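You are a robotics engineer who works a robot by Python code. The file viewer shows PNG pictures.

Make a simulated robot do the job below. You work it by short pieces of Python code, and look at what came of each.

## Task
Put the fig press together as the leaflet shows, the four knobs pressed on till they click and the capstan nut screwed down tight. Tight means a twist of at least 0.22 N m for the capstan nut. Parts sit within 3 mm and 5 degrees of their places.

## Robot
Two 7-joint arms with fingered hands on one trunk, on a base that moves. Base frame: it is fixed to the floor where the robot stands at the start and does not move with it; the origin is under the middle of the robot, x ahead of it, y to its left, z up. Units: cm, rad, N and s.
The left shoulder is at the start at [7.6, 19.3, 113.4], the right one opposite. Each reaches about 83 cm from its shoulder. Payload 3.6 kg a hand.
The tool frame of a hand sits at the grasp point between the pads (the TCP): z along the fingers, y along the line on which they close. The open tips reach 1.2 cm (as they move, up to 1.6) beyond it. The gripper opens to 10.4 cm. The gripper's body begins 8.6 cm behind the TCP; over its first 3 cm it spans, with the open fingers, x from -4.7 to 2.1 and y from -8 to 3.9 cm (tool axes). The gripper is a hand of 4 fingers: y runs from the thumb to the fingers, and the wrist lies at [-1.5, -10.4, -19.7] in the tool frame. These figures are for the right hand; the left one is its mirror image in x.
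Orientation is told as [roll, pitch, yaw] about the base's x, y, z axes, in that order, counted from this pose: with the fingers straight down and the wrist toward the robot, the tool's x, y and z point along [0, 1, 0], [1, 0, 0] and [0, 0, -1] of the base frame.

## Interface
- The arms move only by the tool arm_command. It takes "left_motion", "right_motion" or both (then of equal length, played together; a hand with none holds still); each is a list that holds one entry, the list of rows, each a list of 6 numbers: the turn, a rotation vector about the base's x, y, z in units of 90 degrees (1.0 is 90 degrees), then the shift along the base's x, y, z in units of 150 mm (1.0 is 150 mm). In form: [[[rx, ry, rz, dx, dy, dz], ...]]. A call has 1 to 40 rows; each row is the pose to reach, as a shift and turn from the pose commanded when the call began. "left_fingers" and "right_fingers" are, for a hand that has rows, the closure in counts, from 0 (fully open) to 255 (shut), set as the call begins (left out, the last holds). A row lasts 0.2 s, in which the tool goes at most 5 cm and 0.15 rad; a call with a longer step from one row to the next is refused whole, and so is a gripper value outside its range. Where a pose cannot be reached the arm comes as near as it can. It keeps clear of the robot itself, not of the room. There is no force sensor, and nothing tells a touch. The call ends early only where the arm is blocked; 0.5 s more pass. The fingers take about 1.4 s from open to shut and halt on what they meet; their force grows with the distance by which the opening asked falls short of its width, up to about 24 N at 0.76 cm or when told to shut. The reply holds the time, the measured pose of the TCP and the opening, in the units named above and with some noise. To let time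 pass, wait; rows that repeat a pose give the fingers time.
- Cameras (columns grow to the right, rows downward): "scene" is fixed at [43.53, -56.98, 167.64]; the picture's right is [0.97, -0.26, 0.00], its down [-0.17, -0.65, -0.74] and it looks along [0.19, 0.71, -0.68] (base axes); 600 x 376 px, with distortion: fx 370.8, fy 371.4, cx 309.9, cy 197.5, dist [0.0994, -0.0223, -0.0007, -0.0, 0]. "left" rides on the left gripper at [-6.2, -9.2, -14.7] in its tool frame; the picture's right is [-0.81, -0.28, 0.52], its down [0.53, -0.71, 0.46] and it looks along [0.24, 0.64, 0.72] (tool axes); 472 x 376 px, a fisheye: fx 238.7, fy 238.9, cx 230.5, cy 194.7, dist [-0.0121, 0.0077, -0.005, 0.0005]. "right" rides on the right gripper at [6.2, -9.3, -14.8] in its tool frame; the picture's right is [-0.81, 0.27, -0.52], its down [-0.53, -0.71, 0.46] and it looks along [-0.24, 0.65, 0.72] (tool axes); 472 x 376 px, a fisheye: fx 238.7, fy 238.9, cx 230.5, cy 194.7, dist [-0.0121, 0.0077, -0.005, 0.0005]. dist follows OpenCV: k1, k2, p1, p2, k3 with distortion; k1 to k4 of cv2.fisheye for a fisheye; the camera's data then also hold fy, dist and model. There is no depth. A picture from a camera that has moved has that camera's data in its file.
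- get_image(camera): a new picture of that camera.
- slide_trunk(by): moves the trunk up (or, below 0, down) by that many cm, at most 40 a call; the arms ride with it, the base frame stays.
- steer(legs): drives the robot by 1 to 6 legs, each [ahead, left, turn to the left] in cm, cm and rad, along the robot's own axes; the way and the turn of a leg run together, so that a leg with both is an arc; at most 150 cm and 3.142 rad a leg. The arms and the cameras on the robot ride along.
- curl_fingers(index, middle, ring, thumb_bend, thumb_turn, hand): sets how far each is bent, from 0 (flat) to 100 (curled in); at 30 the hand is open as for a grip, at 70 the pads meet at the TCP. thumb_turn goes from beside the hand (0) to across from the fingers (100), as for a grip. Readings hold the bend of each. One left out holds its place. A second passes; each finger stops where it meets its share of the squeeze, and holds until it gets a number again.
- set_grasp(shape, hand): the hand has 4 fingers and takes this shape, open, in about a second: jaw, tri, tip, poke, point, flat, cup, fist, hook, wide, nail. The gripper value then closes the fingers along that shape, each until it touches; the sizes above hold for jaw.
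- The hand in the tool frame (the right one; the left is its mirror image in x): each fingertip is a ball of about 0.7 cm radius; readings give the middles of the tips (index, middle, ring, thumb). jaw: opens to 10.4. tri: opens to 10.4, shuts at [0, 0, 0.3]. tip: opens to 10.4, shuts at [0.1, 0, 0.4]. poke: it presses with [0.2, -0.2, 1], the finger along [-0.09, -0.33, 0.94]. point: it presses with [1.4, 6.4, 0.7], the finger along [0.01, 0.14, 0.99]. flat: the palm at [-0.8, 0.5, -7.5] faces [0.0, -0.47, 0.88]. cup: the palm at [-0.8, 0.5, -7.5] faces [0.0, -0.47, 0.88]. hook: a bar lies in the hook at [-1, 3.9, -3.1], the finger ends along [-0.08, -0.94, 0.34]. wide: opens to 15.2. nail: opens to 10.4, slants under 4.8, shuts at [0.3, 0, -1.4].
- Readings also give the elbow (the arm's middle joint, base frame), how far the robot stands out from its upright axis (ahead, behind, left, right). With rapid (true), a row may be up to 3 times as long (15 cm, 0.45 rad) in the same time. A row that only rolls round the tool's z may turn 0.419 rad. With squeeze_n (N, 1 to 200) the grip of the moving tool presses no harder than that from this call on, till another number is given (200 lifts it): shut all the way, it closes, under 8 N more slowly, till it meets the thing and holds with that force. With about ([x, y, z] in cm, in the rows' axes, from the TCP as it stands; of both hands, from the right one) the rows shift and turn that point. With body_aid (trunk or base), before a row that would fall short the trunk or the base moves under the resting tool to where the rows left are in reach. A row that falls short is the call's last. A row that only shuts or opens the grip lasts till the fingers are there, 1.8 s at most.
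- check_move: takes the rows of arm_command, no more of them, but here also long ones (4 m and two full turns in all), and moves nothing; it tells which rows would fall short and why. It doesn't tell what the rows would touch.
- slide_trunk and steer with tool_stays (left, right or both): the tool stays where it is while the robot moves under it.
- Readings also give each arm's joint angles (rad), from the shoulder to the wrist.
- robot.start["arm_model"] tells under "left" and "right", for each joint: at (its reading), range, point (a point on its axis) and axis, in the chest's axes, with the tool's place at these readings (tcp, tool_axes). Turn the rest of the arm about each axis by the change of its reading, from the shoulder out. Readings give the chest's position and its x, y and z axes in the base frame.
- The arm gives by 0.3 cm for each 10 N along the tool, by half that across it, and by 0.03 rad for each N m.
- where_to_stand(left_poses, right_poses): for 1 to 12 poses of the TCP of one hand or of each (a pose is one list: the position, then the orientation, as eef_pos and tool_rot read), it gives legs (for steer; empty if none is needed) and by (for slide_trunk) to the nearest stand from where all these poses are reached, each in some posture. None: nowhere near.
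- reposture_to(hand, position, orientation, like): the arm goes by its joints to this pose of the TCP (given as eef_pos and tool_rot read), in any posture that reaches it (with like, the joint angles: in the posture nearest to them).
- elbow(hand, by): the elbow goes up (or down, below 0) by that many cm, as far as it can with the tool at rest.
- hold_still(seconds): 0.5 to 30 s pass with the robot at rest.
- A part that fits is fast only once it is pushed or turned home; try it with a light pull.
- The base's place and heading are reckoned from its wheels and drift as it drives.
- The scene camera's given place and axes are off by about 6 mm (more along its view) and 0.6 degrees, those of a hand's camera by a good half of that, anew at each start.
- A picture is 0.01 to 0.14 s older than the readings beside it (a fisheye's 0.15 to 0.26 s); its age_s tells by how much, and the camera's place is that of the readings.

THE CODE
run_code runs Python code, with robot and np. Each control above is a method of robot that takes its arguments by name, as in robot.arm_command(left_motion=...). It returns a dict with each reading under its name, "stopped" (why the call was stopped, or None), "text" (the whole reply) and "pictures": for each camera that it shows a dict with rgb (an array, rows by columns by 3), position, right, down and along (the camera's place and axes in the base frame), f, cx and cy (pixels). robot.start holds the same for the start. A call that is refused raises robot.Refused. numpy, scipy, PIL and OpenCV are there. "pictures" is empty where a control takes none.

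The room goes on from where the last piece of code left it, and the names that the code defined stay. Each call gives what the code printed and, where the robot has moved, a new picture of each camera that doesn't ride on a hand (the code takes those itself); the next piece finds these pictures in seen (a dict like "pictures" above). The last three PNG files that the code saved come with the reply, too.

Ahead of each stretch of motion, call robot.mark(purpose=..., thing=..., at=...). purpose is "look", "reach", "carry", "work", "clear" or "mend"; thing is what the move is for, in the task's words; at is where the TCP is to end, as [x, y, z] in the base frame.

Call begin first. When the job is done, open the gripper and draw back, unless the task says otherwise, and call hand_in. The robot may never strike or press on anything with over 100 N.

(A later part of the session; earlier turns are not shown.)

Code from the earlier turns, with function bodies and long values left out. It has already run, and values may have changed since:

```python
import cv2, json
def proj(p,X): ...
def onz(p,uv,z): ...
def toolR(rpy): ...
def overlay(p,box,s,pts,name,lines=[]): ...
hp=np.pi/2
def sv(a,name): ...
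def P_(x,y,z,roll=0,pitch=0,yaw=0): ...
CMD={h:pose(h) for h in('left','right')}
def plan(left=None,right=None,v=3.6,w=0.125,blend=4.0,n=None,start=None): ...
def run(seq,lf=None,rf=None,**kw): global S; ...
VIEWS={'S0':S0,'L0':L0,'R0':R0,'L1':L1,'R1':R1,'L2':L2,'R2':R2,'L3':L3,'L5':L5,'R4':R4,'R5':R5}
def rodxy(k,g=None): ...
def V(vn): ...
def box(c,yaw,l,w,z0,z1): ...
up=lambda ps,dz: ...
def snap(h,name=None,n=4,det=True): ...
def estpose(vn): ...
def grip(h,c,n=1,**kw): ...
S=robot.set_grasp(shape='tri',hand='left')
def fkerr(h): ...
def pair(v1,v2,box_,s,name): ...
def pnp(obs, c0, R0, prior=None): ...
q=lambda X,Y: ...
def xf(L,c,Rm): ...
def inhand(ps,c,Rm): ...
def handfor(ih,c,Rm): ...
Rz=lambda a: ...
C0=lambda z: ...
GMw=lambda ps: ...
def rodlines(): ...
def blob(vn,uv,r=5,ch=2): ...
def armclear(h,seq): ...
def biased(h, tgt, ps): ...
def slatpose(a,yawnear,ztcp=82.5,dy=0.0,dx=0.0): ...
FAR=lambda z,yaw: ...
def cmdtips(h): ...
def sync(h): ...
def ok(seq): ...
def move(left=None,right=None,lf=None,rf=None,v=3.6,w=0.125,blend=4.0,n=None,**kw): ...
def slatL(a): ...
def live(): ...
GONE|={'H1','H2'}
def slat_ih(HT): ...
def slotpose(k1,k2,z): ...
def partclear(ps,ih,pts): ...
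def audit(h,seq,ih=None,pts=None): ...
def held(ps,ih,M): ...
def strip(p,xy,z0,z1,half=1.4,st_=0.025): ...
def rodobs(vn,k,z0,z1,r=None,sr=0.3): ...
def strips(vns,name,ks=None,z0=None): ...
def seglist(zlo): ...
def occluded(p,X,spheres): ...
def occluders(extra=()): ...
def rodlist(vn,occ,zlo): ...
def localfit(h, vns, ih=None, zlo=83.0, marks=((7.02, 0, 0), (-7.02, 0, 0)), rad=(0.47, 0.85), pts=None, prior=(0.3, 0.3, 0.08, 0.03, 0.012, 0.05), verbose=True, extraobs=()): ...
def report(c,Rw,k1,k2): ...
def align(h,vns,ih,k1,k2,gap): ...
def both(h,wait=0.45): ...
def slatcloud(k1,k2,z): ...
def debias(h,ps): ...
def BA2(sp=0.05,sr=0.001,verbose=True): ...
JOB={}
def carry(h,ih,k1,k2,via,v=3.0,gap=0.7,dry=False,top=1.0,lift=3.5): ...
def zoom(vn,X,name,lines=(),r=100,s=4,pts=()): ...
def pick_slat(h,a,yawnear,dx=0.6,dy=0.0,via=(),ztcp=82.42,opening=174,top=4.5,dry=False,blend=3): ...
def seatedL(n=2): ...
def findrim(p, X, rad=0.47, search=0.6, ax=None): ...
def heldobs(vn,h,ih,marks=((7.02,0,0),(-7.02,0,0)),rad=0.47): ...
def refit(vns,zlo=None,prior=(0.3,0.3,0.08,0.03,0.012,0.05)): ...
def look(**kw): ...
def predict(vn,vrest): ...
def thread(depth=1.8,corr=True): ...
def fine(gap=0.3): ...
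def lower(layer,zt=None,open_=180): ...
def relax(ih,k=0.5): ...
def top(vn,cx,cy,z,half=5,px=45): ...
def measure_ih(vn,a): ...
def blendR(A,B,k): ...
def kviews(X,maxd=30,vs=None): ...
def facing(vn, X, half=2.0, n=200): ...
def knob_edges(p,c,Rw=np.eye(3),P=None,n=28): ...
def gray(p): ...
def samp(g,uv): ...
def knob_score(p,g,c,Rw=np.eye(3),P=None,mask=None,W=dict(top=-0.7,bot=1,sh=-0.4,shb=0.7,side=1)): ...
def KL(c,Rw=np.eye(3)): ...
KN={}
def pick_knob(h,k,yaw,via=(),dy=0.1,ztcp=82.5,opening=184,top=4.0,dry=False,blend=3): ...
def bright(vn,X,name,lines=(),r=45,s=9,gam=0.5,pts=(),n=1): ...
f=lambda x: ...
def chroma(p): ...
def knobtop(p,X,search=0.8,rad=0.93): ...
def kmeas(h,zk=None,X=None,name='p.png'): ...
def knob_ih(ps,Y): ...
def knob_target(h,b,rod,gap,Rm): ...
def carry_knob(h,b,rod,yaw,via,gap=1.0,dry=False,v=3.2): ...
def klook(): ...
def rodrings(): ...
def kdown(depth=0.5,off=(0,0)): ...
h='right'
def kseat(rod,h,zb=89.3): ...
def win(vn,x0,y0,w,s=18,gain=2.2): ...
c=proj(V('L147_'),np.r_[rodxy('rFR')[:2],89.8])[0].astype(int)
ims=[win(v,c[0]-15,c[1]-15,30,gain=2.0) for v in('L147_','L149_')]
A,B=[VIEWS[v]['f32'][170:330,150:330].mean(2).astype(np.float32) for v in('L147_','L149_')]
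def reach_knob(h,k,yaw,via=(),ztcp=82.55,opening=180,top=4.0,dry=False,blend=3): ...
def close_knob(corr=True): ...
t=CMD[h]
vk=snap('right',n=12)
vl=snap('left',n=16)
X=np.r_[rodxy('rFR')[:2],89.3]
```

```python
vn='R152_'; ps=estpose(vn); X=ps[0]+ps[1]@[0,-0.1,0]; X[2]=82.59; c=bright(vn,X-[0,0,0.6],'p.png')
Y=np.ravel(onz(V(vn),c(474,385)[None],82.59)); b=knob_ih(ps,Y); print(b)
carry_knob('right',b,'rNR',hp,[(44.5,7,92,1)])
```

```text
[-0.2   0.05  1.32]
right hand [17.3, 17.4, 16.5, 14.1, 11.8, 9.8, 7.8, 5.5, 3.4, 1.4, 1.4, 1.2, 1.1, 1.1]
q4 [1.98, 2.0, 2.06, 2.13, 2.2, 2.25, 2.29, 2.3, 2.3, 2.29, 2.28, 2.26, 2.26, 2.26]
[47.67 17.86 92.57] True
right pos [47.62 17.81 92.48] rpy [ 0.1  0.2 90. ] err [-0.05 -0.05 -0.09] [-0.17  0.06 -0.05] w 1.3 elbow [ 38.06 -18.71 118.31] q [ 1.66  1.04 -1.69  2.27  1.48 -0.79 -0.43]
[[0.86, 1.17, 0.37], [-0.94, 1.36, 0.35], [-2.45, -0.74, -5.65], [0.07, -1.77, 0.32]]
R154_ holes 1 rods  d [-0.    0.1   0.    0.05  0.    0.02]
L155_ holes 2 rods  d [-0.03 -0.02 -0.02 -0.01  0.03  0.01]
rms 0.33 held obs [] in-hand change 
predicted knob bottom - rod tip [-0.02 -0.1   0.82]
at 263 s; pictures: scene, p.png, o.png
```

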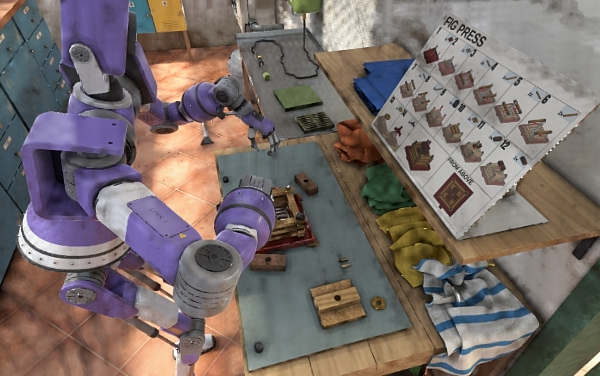

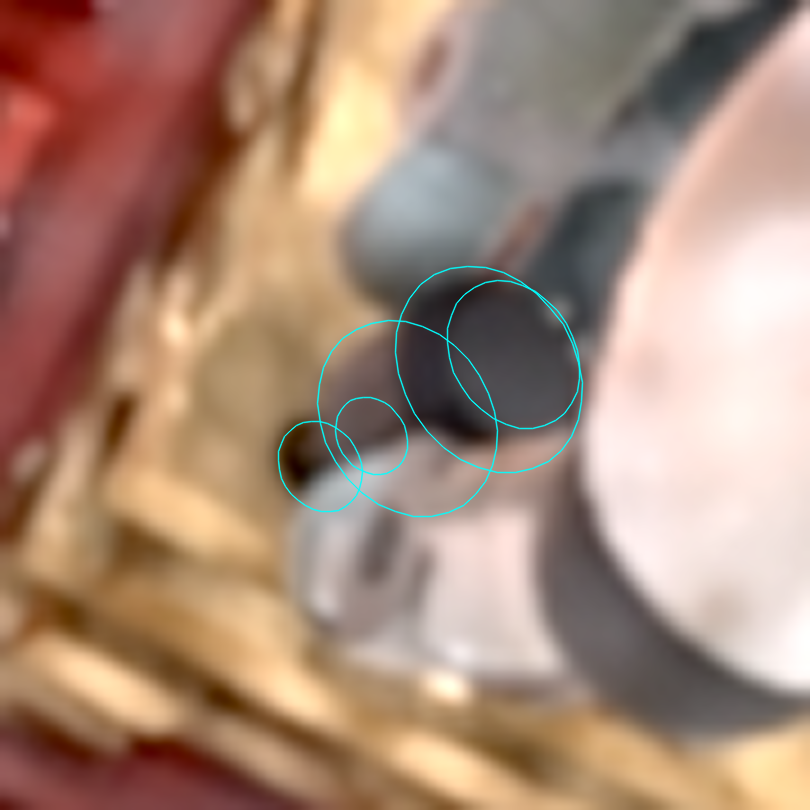

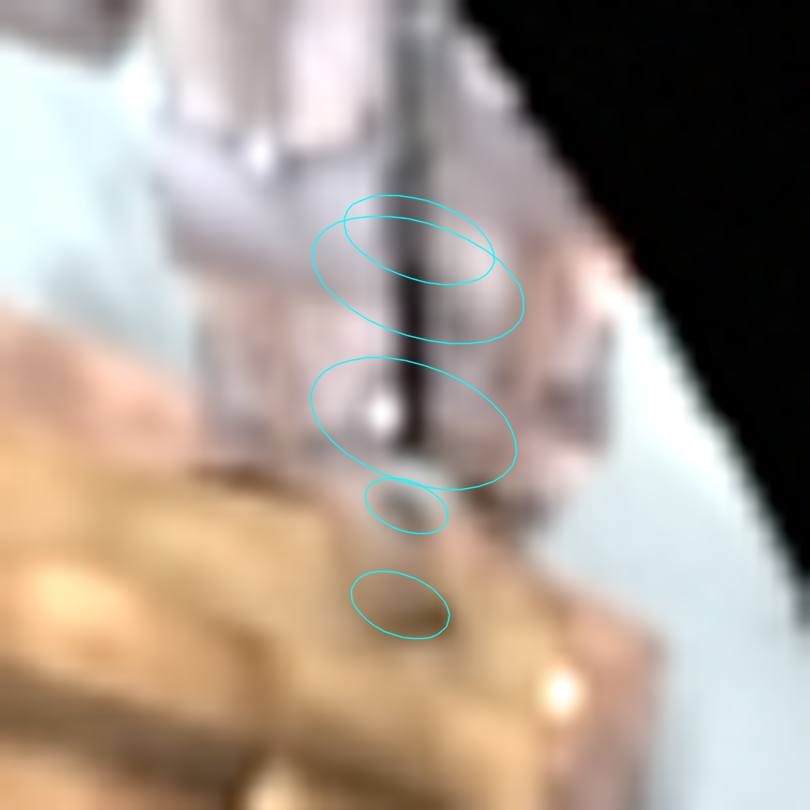

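```python
JOB['b']=JOB['b']+[0,-0.08,0]
kdown(0.5)
```

```text
right pos [47.6  18.04 91.23] rpy [ 0.1  0.1 90.1] err [-0.1   0.01 -0.02] [-0.11  0.06  0.07] w 1.29 elbow [ 37.99 -18.22 117.54] q [ 1.63  1.02 -1.7   2.25  1.45 -0.77 -0.44]
[[0.86, 1.17, 0.37], [-0.94, 1.36, 0.35], [-2.49, -0.68, -5.66], [0.07, -1.77, 0.32]] [ 0.05 -0.08 -0.05]
R156_ holes 1 rods  d [ 0.08 -0.04  0.03 -0.02 -0.04 -0.01]
L157_ holes 2 rods  d [-0.01 -0.04 -0.01 -0.02  0.02  0.02]
rms 0.38 held obs [] in-hand change 
predicted knob bottom - rod tip [ 0.05  0.08 -0.46]
at 264 s; pictures: scene, p.png, o.png
```

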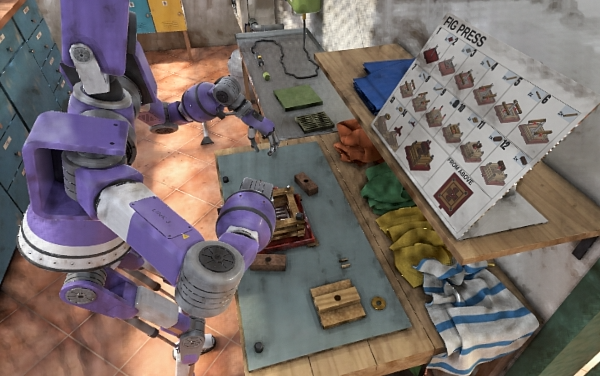

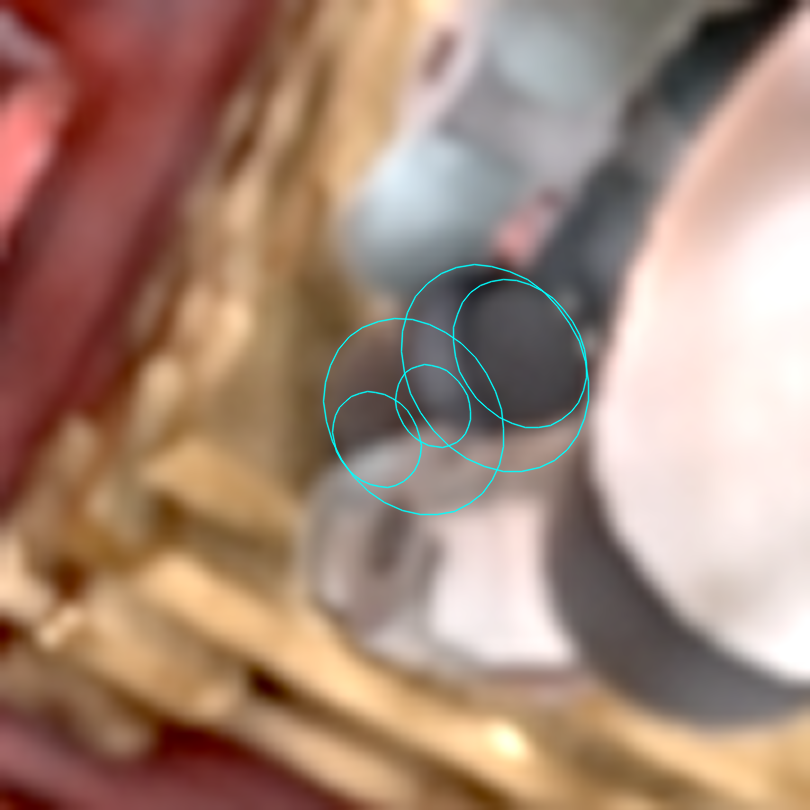

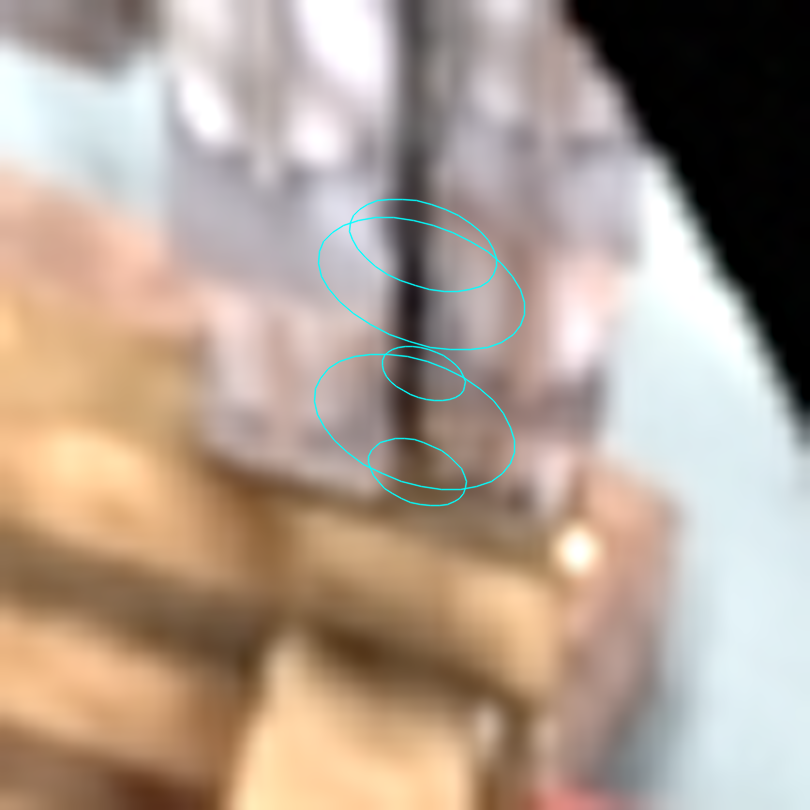

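```python
def kpress(over=0.65):
    h=JOB['h']; t=CMD[h]; ps=estpose(JOB['vns'][0]); c=ps[0]+ps[1]@JOB['b']; d=c[2]-89.3+over
    robot.mark(purpose="work",thing="knob",at=(t[0]-[0,0,d]).tolist())
    run({h:[t,t]+[up(t,-d*k) for k in(0.25,0.5,0.75,1,1)]},**{h[0]+'f':235},squeeze_n=200); print(S[h+'_fingertips'],fkerr(h))
    vn=snap(h,n=12); localfit(h,[vn],zlo=89.6); ps=estpose(vn); c=ps[0]+ps[1]@JOB['b']; print('pressed: bottom if no slip',c[2]); X=np.r_[rodxy(JOB['rod'])[:2],89.3]
    bright(vn,X+[0,0,1],'st.png',KL(X),gam=0.7)
    t=up(t,-d+over)
    robot.mark(purpose="work",thing="knob",at=(t[0]+[0,0,2.6]).tolist())
    run({h:[up(t,z) for z in(-0.15,-0.1,-0.1,0.2,0.5,0.9,1.4,2.0,2.8,2.8)]},squeeze_n=4); print(S[h+'_fingertips'],fkerr(h)); kseat(JOB['rod'],h)
kpress()
```

```text
right pos [47.74 18.1  90.38] rpy [-0.2 -0.2 90.1] err [0.04 0.07 0.38] [ 0.23 -0.23  0.07] w 1.22 elbow [ 38.   -18.39 117.03] q [ 1.61  1.02 -1.7   2.23  1.44 -0.75 -0.45]
[[0.95, 0.87, 0.29], [-0.88, 1.18, 0.33], [-2.54, -0.34, -6.7], [0.09, -1.41, 0.21]] [0.1  0.12 0.58]
R158_ holes 1 rods  d [-0.08  0.01 -0.03  0.    0.04  0.  ]
rms 0.36 held obs [] in-hand change 
pressed: bottom if no slip 89.23117903257068
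right pos [47.64 18.   93.36] rpy [-0.1 -0.1 90.1] err [-0.06 -0.03 -0.09] [ 0.06 -0.06  0.07] w 0.86 elbow [ 38.02 -18.45 118.83] q [ 1.68  1.04 -1.69  2.27  1.5  -0.79 -0.43]
[[0.82, 1.01, 0.27], [-0.89, 1.07, 0.44], [-2.51, -0.7, -5.76], [0.03, -1.2, 0.2]] [ 0.11 -0.13  0.14]
R159_ holes 1 rods  d [-0.03  0.03 -0.01  0.02  0.02  0.01]
L160_ holes 2 rods  d [-0.01 -0.03 -0.02 -0.02  0.03  0.03]
rms 0.33 held obs [] in-hand change
at 268 s; pictures: scene, st.png, p.png, o.png
```

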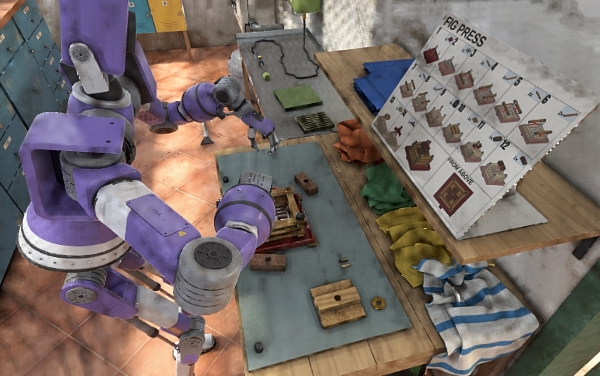

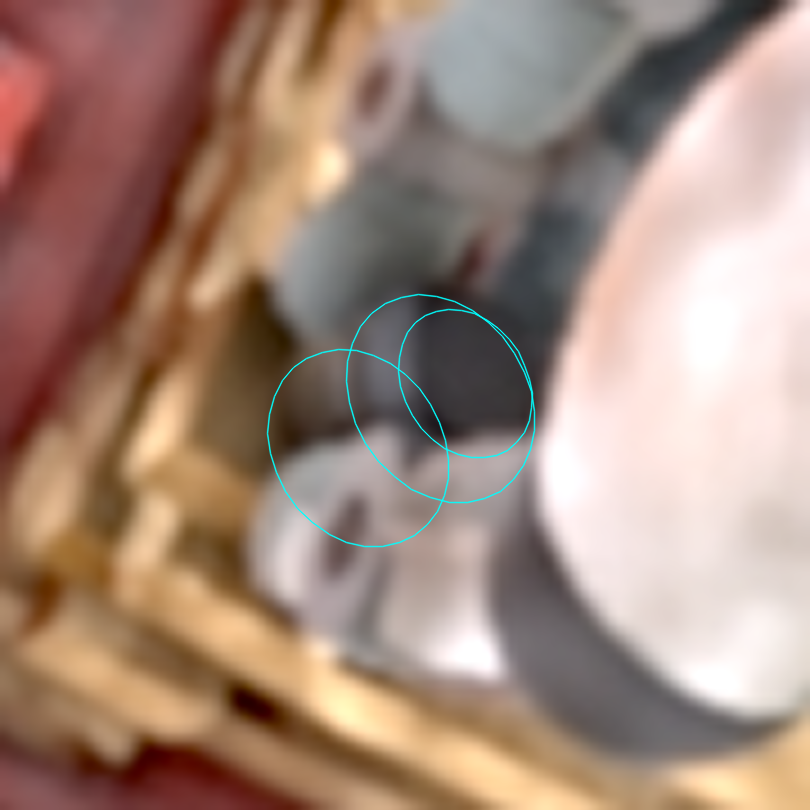

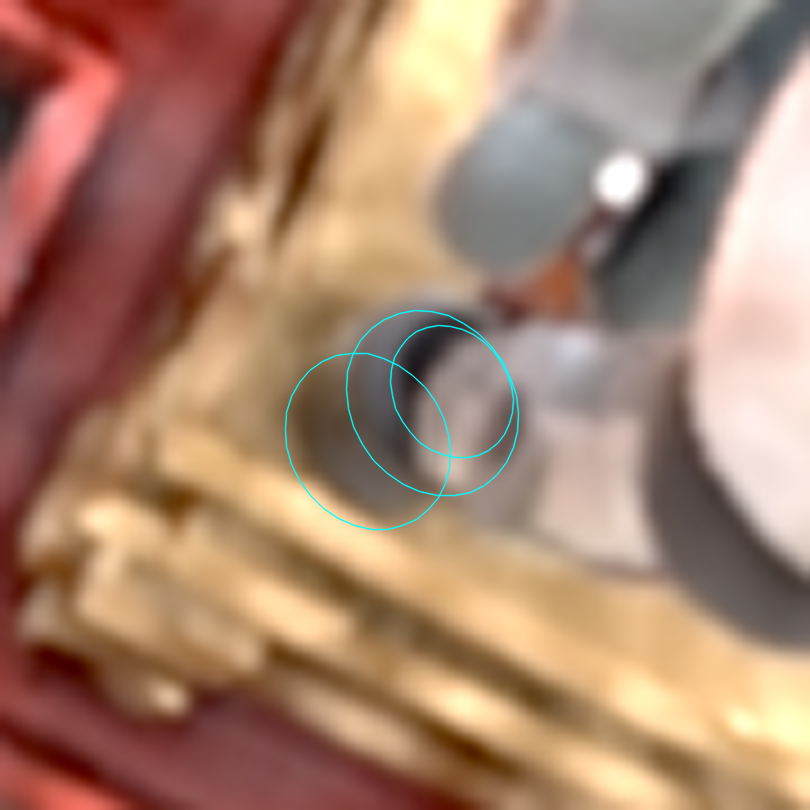

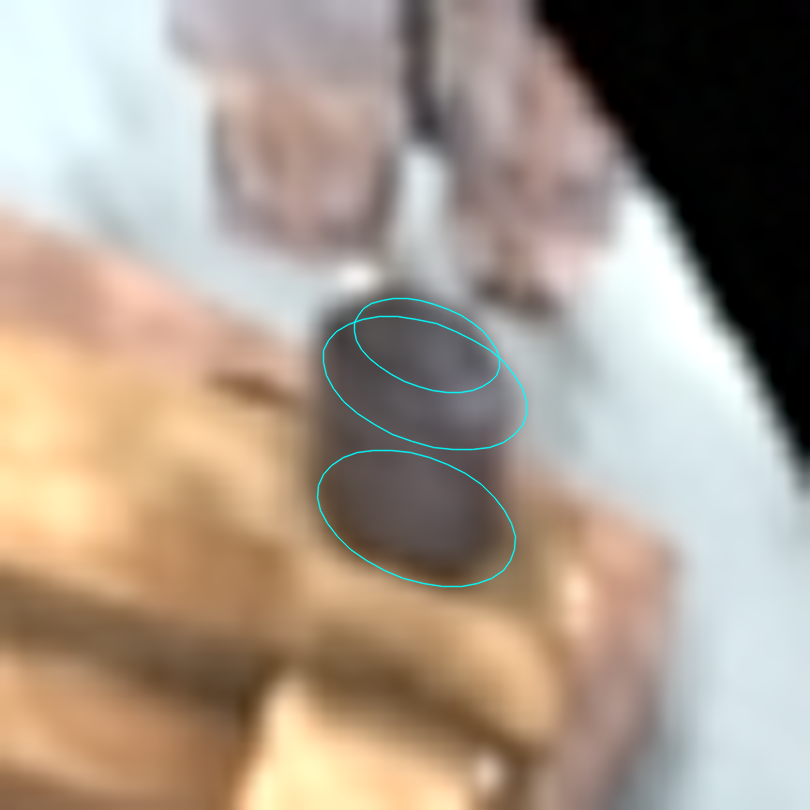

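```python
reach_knob('right','kn4',hp,via=[P_(46.5,11,93,0,0,hp)])
```

```text
right hand [1.5, 3.0, 5.4, 8.0, 10.6, 13.5, 16.6, 19.8, 22.9, 26.1, 27.4, 27.4, 27.4, 27.4, 27.4]
right pos [ 43.92 -14.    82.48] rpy [ 0.1 -0.1 90.1] err [-0.02 -0.06  0.04] [0.06 0.06 0.07] w 2.96 elbow [ 23.62 -24.28 121.48] q [ 1.35  1.54 -1.71  1.63  2.32 -0.95 -1.98]
 tips [[0.95, 2.19, 0.38], [-0.93, 2.22, 0.36], [-2.47, -0.72, -5.58], [0.02, -2.36, 0.35]]
R161_ holes 0 rods  d [0. 0. 0. 0. 0. 0.]
rms 0.00 held obs [] in-hand change 
knob shoulder [ 43.72 -13.4   82.59] 0.71 tool [-0.02  0.38 -0.06]
at 271 s; pictures: scene, p.png
```

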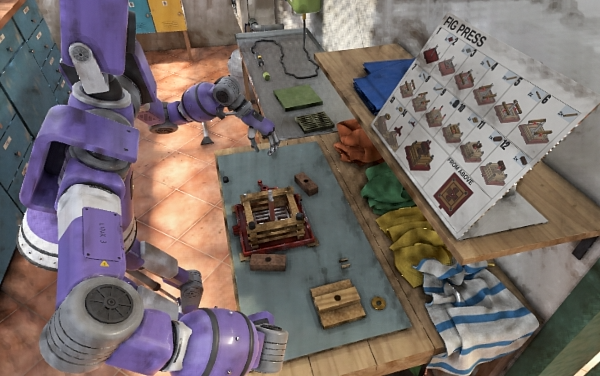

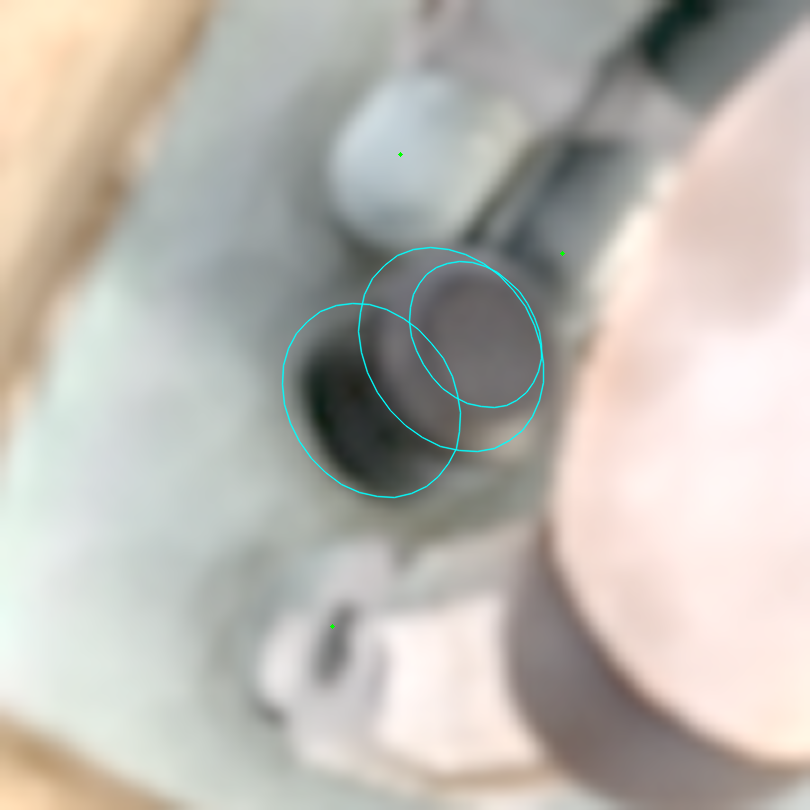

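```python
vn='R161_'; c=bright(vn,np.r_[KN['kn4'],82.59]-[0,0,0.6],'p.png'); JOB['Y']=np.ravel(onz(V(vn),c(463,355)[None],82.59)); print(JOB['Y'])
close_knob(corr=True)
```

```text
[ 43.82 -13.43  82.59]
[-0.08  0.35  0.  ]
right pos [ 43.94 -13.57  82.48] rpy [-0.1 -0.1 90.1] err [-0.07  0.02  0.04] [ 0.06 -0.06  0.07] w 1.7 elbow [ 23.8  -24.36 121.21] q [ 1.35  1.53 -1.71  1.64  2.31 -0.94 -1.97]
[[0.78, 1.39, 0.4], [-0.92, 1.34, 0.31], [-2.48, -0.7, -6.13], [-0.06, -1.38, 0.19]]
R162_ holes 0 rods  d [0. 0. 0. 0. 0. 0.]
rms 0.00 held obs [] in-hand change 
knob shoulder [ 43.81 -13.4   82.59] 0.65 tool [ 0.08  0.14 -0.11]
[0.08 0.14 1.34]
at 273 s; pictures: scene, p.png
```

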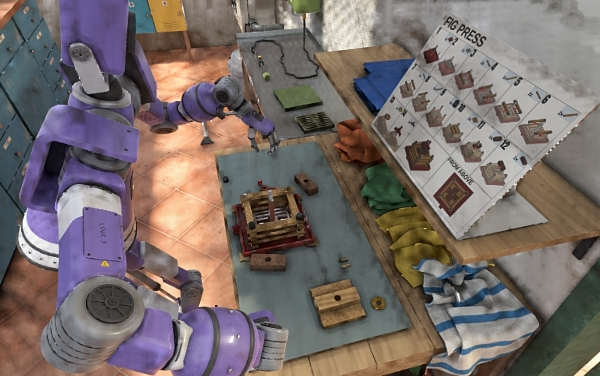

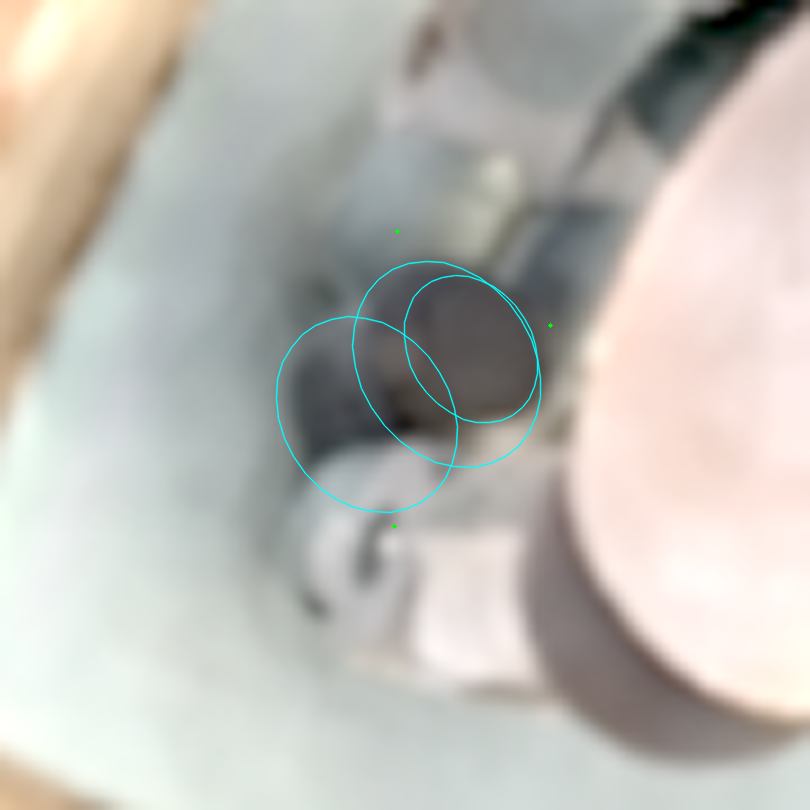

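```python
b=JOB['b']+[-0.08,0,0]
carry_knob('right',b,'rFL',hp,[(54,2,92,1),(61.5,15,94.2,1),(62,26,94,1)],v=3.8)
```

```text
right hand [27.0, 27.0, 24.9, 22.0, 19.1, 16.4, 14.2, 12.4, 9.1, 6.2, 3.6, 2.4, 2.7, 4.9, 2.7, 1.5, 1.2, 1.1, 1.1]
q4 [1.65, 1.68, 1.75, 1.81, 1.85, 1.87, 1.88, 1.88, 1.85, 1.81, 1.76, 1.72, 1.7, 1.67, 1.63, 1.59, 1.57, 1.57, 1.57]
[61.89 31.77 92.58] True
right pos [61.84 31.72 92.58] rpy [ 0.1 -0.1 90. ] err [-0.05 -0.05 -0.  ] [ 0.06  0.06 -0.05] w 1.56 elbow [ 49.17  -3.62 117.08] q [ 1.71  0.43 -1.62  1.57  1.69 -0.85 -0.56]
[[0.9, 1.44, 0.35], [-0.84, 1.25, 0.29], [-2.47, -0.46, -6.28], [0.02, -1.37, 0.27]]
R163_ holes 1 rods  d [-0.02 -0.06 -0.05 -0.05  0.01  0.01]
L164_ holes 2 rods  d [-0.01 -0.04 -0.02 -0.02  0.02  0.02]
rms 0.39 held obs [] in-hand change 
predicted knob bottom - rod tip [-0.02 -0.14  0.87]
at 277 s; pictures: scene, p.png, o.png
```

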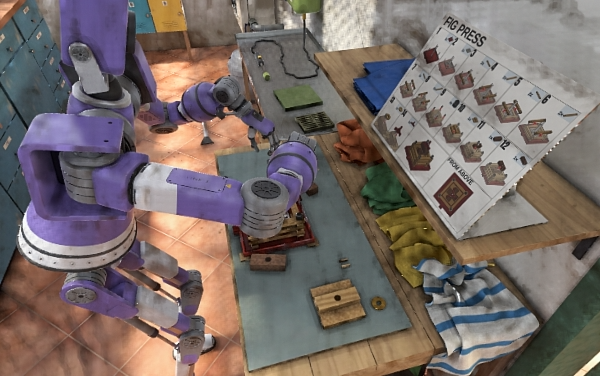

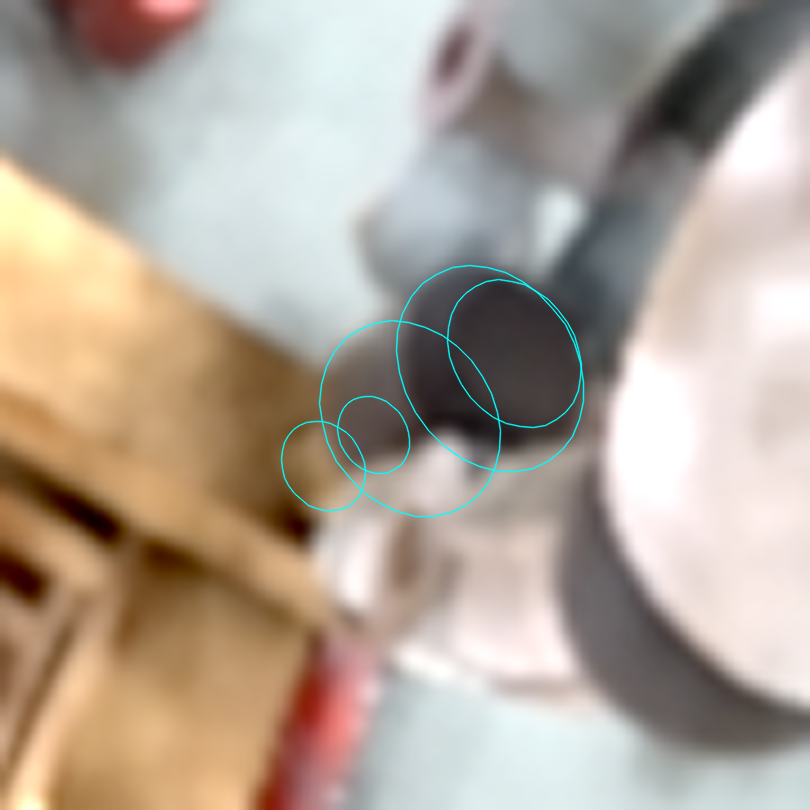

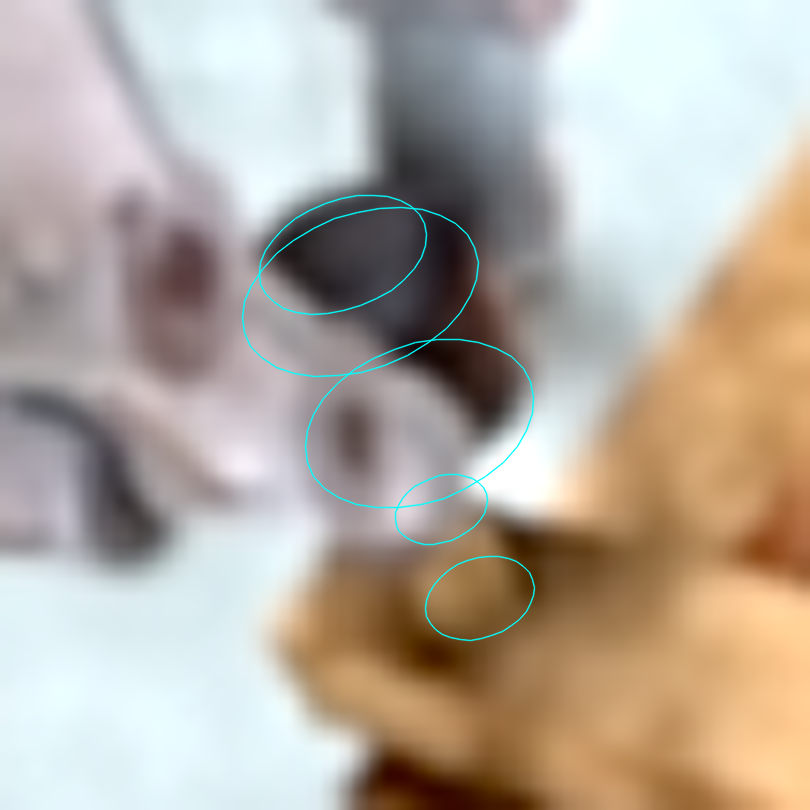

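```python
kdown(0.5)
```

```text
right pos [61.88 31.88 91.18] rpy [-0.1 -0.1 90.1] err [-0.03 -0.03 -0.03] [ 0.06 -0.06  0.07] w 1.56 elbow [ 48.99  -3.17 116.32] q [ 1.68  0.42 -1.63  1.55  1.68 -0.83 -0.58]
[[0.9, 1.44, 0.35], [-0.84, 1.25, 0.29], [-2.47, -0.46, -6.28], [0.02, -1.37, 0.27]] [-0.05  0.01  0.07]
R165_ holes 1 rods  d [ 0.04  0.05  0.04  0.05 -0.02 -0.02]
L166_ holes 2 rods  d [-0.02 -0.04 -0.01 -0.02  0.03  0.03]
rms 0.39 held obs [] in-hand change 
predicted knob bottom - rod tip [ 0.02  0.07 -0.43]
at 278 s; pictures: scene, p.png, o.png
```

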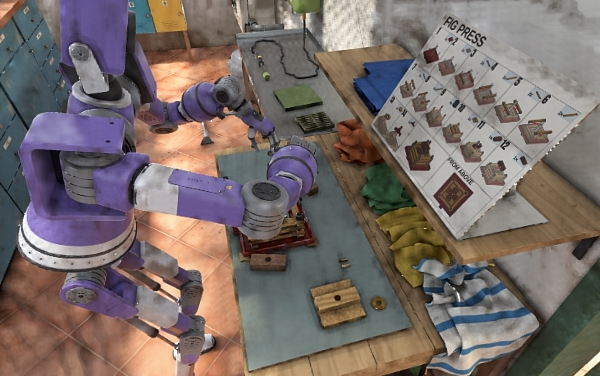

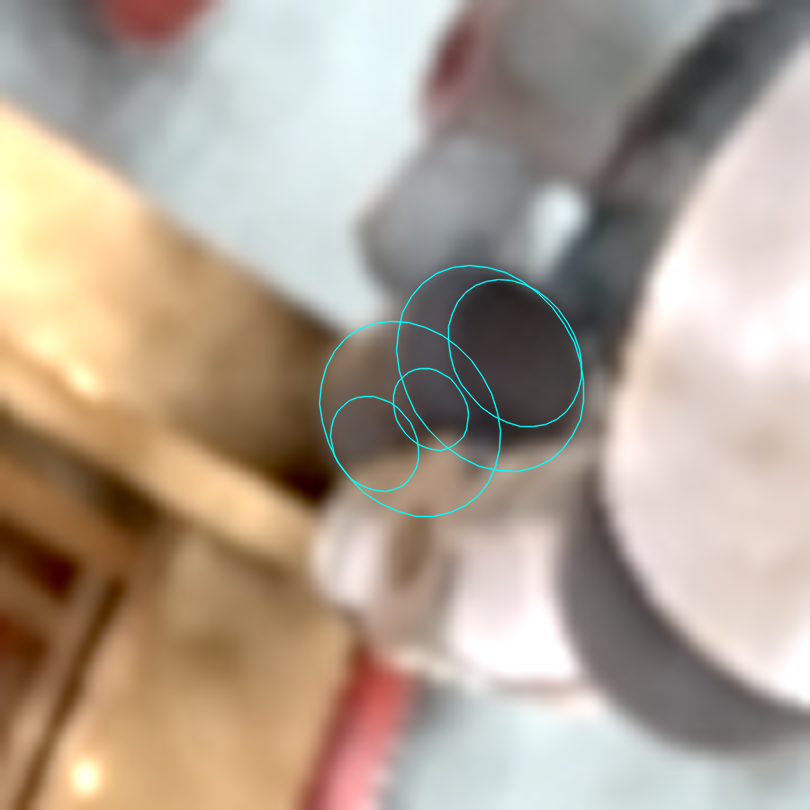

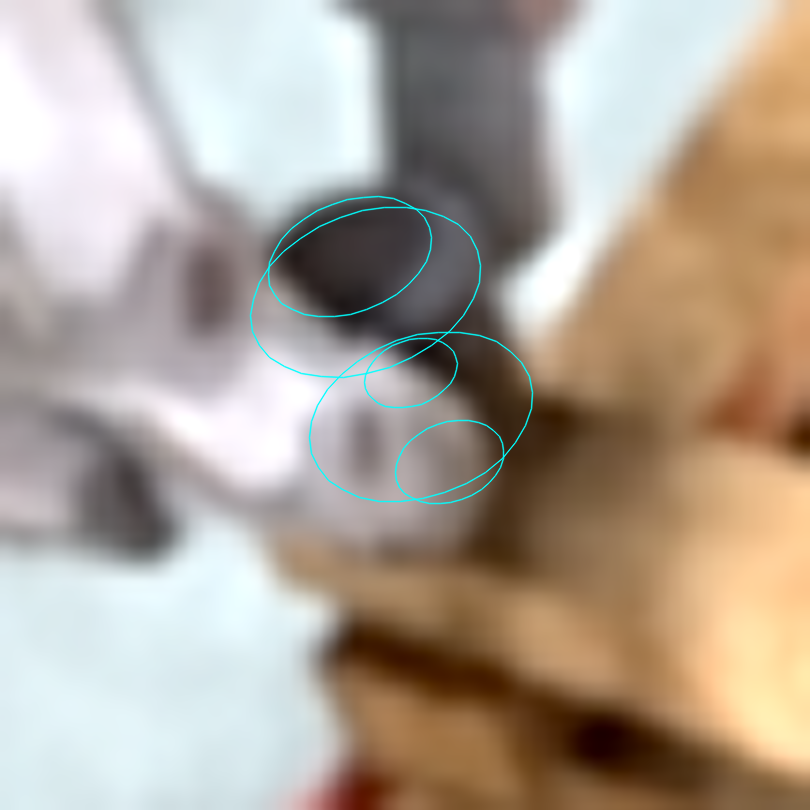

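```python
kpress(0.7)
```

```text
right pos [61.9  31.94 90.44] rpy [-0.2 -0.3 90.1] err [-0.01  0.03  0.55] [ 0.34 -0.17  0.07] w 1.29 elbow [ 49.17  -3.15 115.74] q [ 1.66  0.41 -1.63  1.53  1.67 -0.82 -0.59]
[[0.89, 1.15, 0.31], [-0.94, 1.06, 0.35], [-2.45, -0.39, -6.61], [-0.02, -1.28, 0.24]] [-0.03  0.14  0.53]
R167_ holes 1 rods  d [-0.1   0.01  0.01  0.01  0.04  0.04]
rms 0.44 held obs [] in-hand change 
pressed: bottom if no slip 89.16345199243234
right pos [61.86 31.8  93.29] rpy [-0.1  0.1 90.2] err [-0.05 -0.11 -0.1 ] [-0.06 -0.11  0.18] w 1.09 elbow [ 49.46  -3.87 117.54] q [ 1.73  0.43 -1.62  1.58  1.7  -0.85 -0.55]
[[0.94, 1.06, 0.31], [-0.8, 1.11, 0.31], [-2.49, -0.75, -5.65], [-0.03, -1.15, 0.16]] [-0.01 -0.17 -0.1 ]
R168_ holes 1 rods  d [-0.07 -0.01 -0.01 -0.01  0.03  0.03]
L169_ holes 2 rods  d [-0.01 -0.03 -0.02 -0.02  0.02  0.03]
rms 0.36 held obs [] in-hand change
at 282 s; pictures: scene, st.png, p.png, o.png
```

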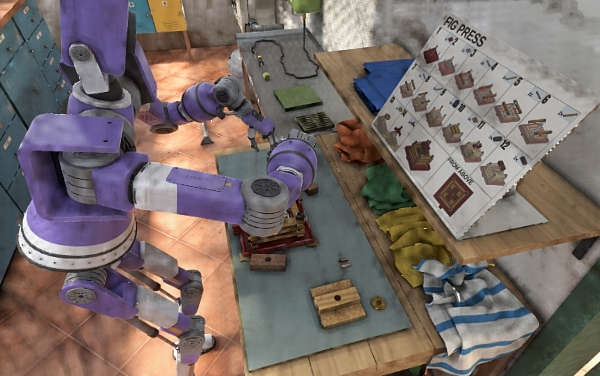

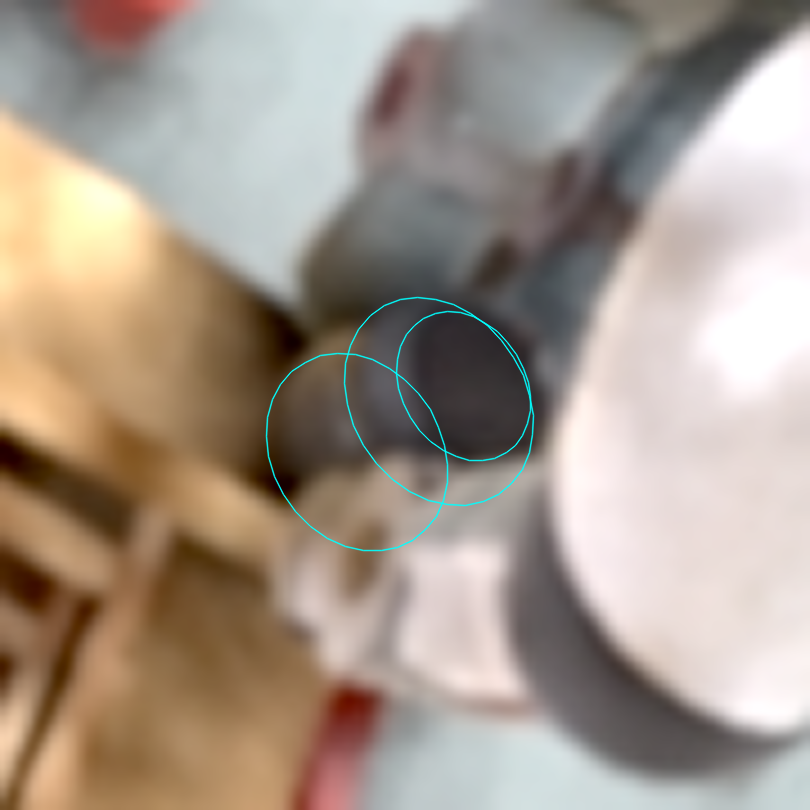

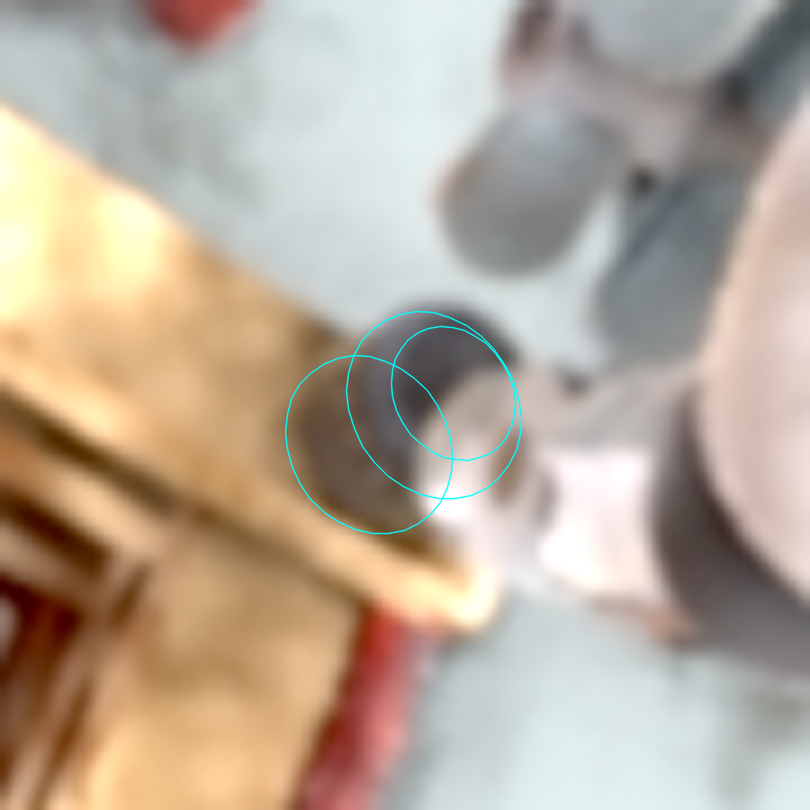

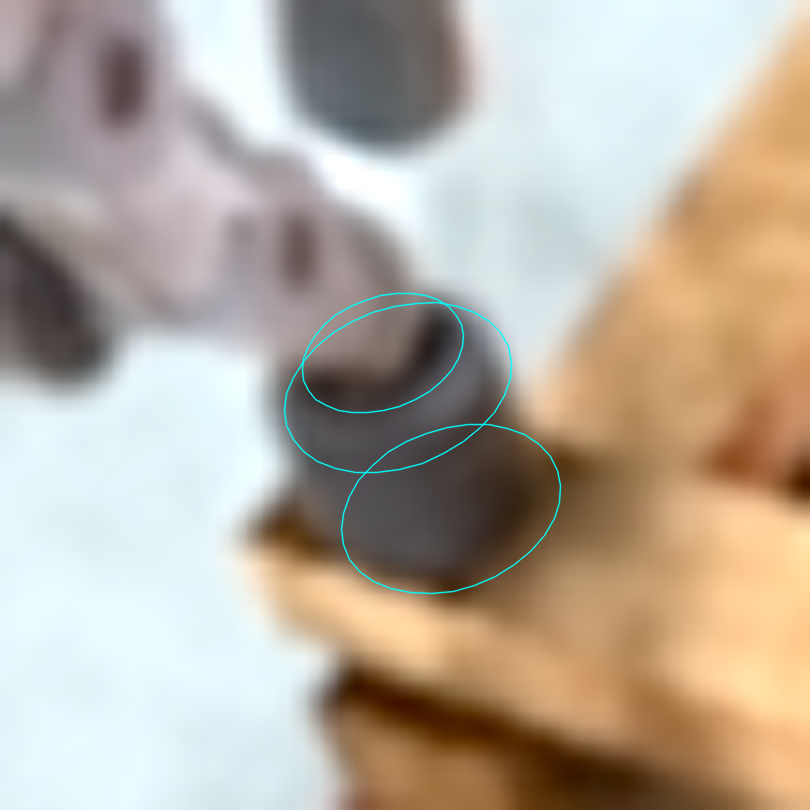

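```python
h='left'; yaw=np.radians(-70); Rm=toolR([0,0,yaw]); g=debias(h,(np.r_[KN['kn1'],82.55]+Rm@[-0.04,0.05,0],Rm))
PHOV=P_(68.7,-7,92,0,0,np.radians(92))
seq=plan(left=[up(g,4),up(g,1.5)],right=[P_(64,25,94.8,0,0,hp),P_(67,8,94.5,0,0,hp),PHOV],blend=3,v=3.8)
seq['left']+=[up(g,0.6),g,g]; seq['right']+=[PHOV]*3; audit('left',seq); audit('right',seq); assert ok(seq)
robot.mark(purpose="reach",thing="knob",at=g[0].tolist())
run(seq,lf=180,rf=135,squeeze_n=7); print(S['left_fingertips']); JOB.update(h=h,kn='kn1')
vn,ps,Y,c=kmeas(h,82.59,np.r_[KN['kn1'],0]); JOB.update(ps=ps,Y=Y)
vp=snap('right',n=12); localfit('right',[vp],zlo=92.5); overlay(V(vp),(0,0,472,376),2,[],'o.png',[])
```

```text
left hand [13.8, 14.0, 14.5, 14.8, 14.2, 13.8, 13.5, 13.4, 13.6, 14.1, 14.7, 14.8, 14.8, 14.8, 14.8, 14.8]
right hand [2.0, 3.9, 5.8, 4.3, 3.7, 4.9, 7.5, 10.0, 12.8, 15.6, 18.6, 20.8, 21.9, 21.9, 21.9, 21.9]
left pos [42.34 51.31 82.63] rpy [ -0.1   0.2 -70.1] err [-0.18  0.01  0.07] [ 0.12  0.17 -0.07] w 3.09 elbow [ 12.56  69.38 105.31] q [-0.19  0.85  0.17  2.16  1.33 -1.16 -1.01]
right pos [68.42 -6.93 91.96] rpy [ 0.1  0.  91.8] err [-0.28  0.07 -0.04] [-0.    0.06 -0.21] w 4.84 elbow [ 41.89 -15.11 117.48] q [ 1.61  0.86 -1.38  0.88  2.09 -1.44 -1.7 ]
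[[-0.91, 2.19, 0.43], [0.91, 2.3, 0.39], [2.5, -0.76, -5.6], [-0.04, -2.33, 0.34]]
L170_ holes 0 rods  d [0. 0. 0. 0. 0. 0.]
rms 0.00 held obs [] in-hand change 
knob shoulder [42.45 51.41 82.59] 0.58 tool [ 0.02 -0.18 -0.11]
R171_ holes 1 rods  d [-0.01  0.01  0.02  0.02  0.01  0.01]
rms 0.14 held obs [] in-hand change
at 286 s; pictures: scene, p.png, o.png
```

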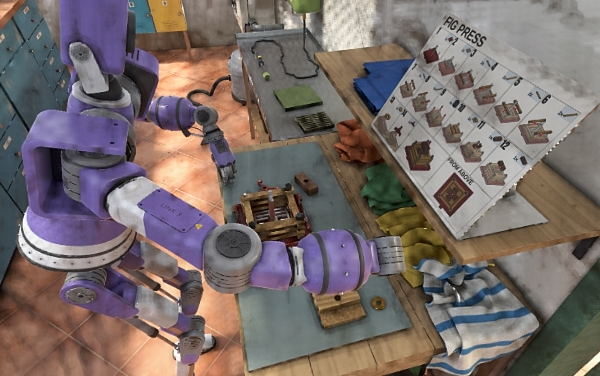

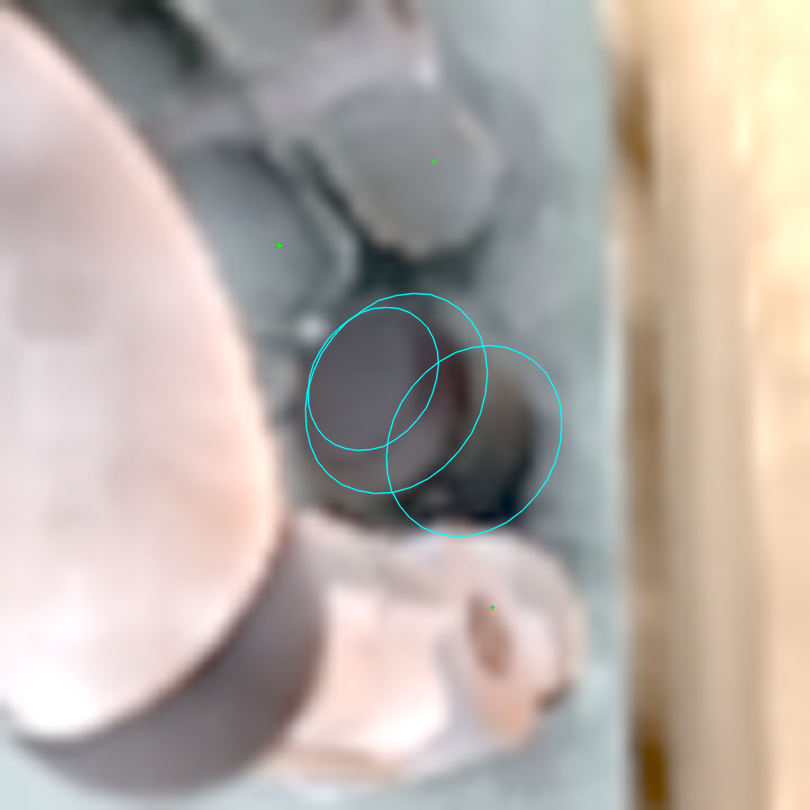

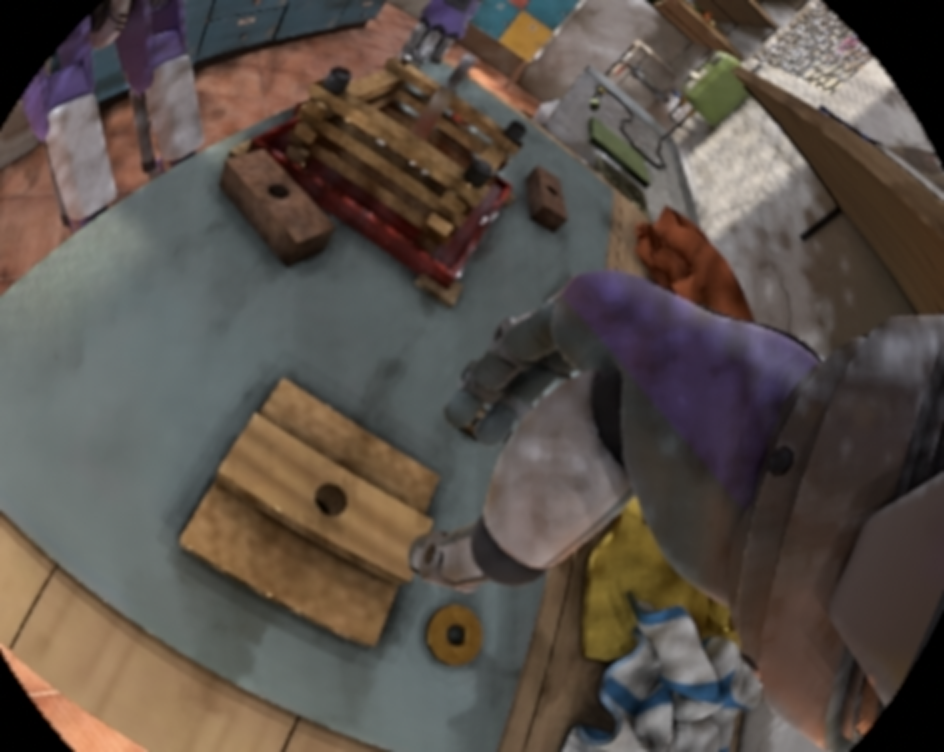

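```python
JOB['Y']=JOB['Y']+JOB['ps'][1]@[0.04,-0.08,0]
close_knob(corr=True)
```

```text
[ 0.02 -0.26  0.  ]
left pos [42.41 51.53 82.41] rpy [ -0.1   0.2 -70. ] err [-0.04 -0.02 -0.15] [ 0.12  0.17 -0.02] w 1.39 elbow [ 12.35  69.07 105.32] q [-0.19  0.85  0.17  2.16  1.34 -1.16 -1.02]
[[-0.89, 1.29, 0.32], [0.78, 1.37, 0.41], [2.47, -0.61, -6.11], [0.05, -1.54, 0.34]]
L172_ holes 0 rods  d [0. 0. 0. 0. 0. 0.]
rms 0.00 held obs [] in-hand change 
knob shoulder [41.92 52.28 82.59] 0.22 tool [-0.27 -0.88 -0.19]
[-0.27 -0.87  1.26]
at 287 s; pictures: scene, p.png
```

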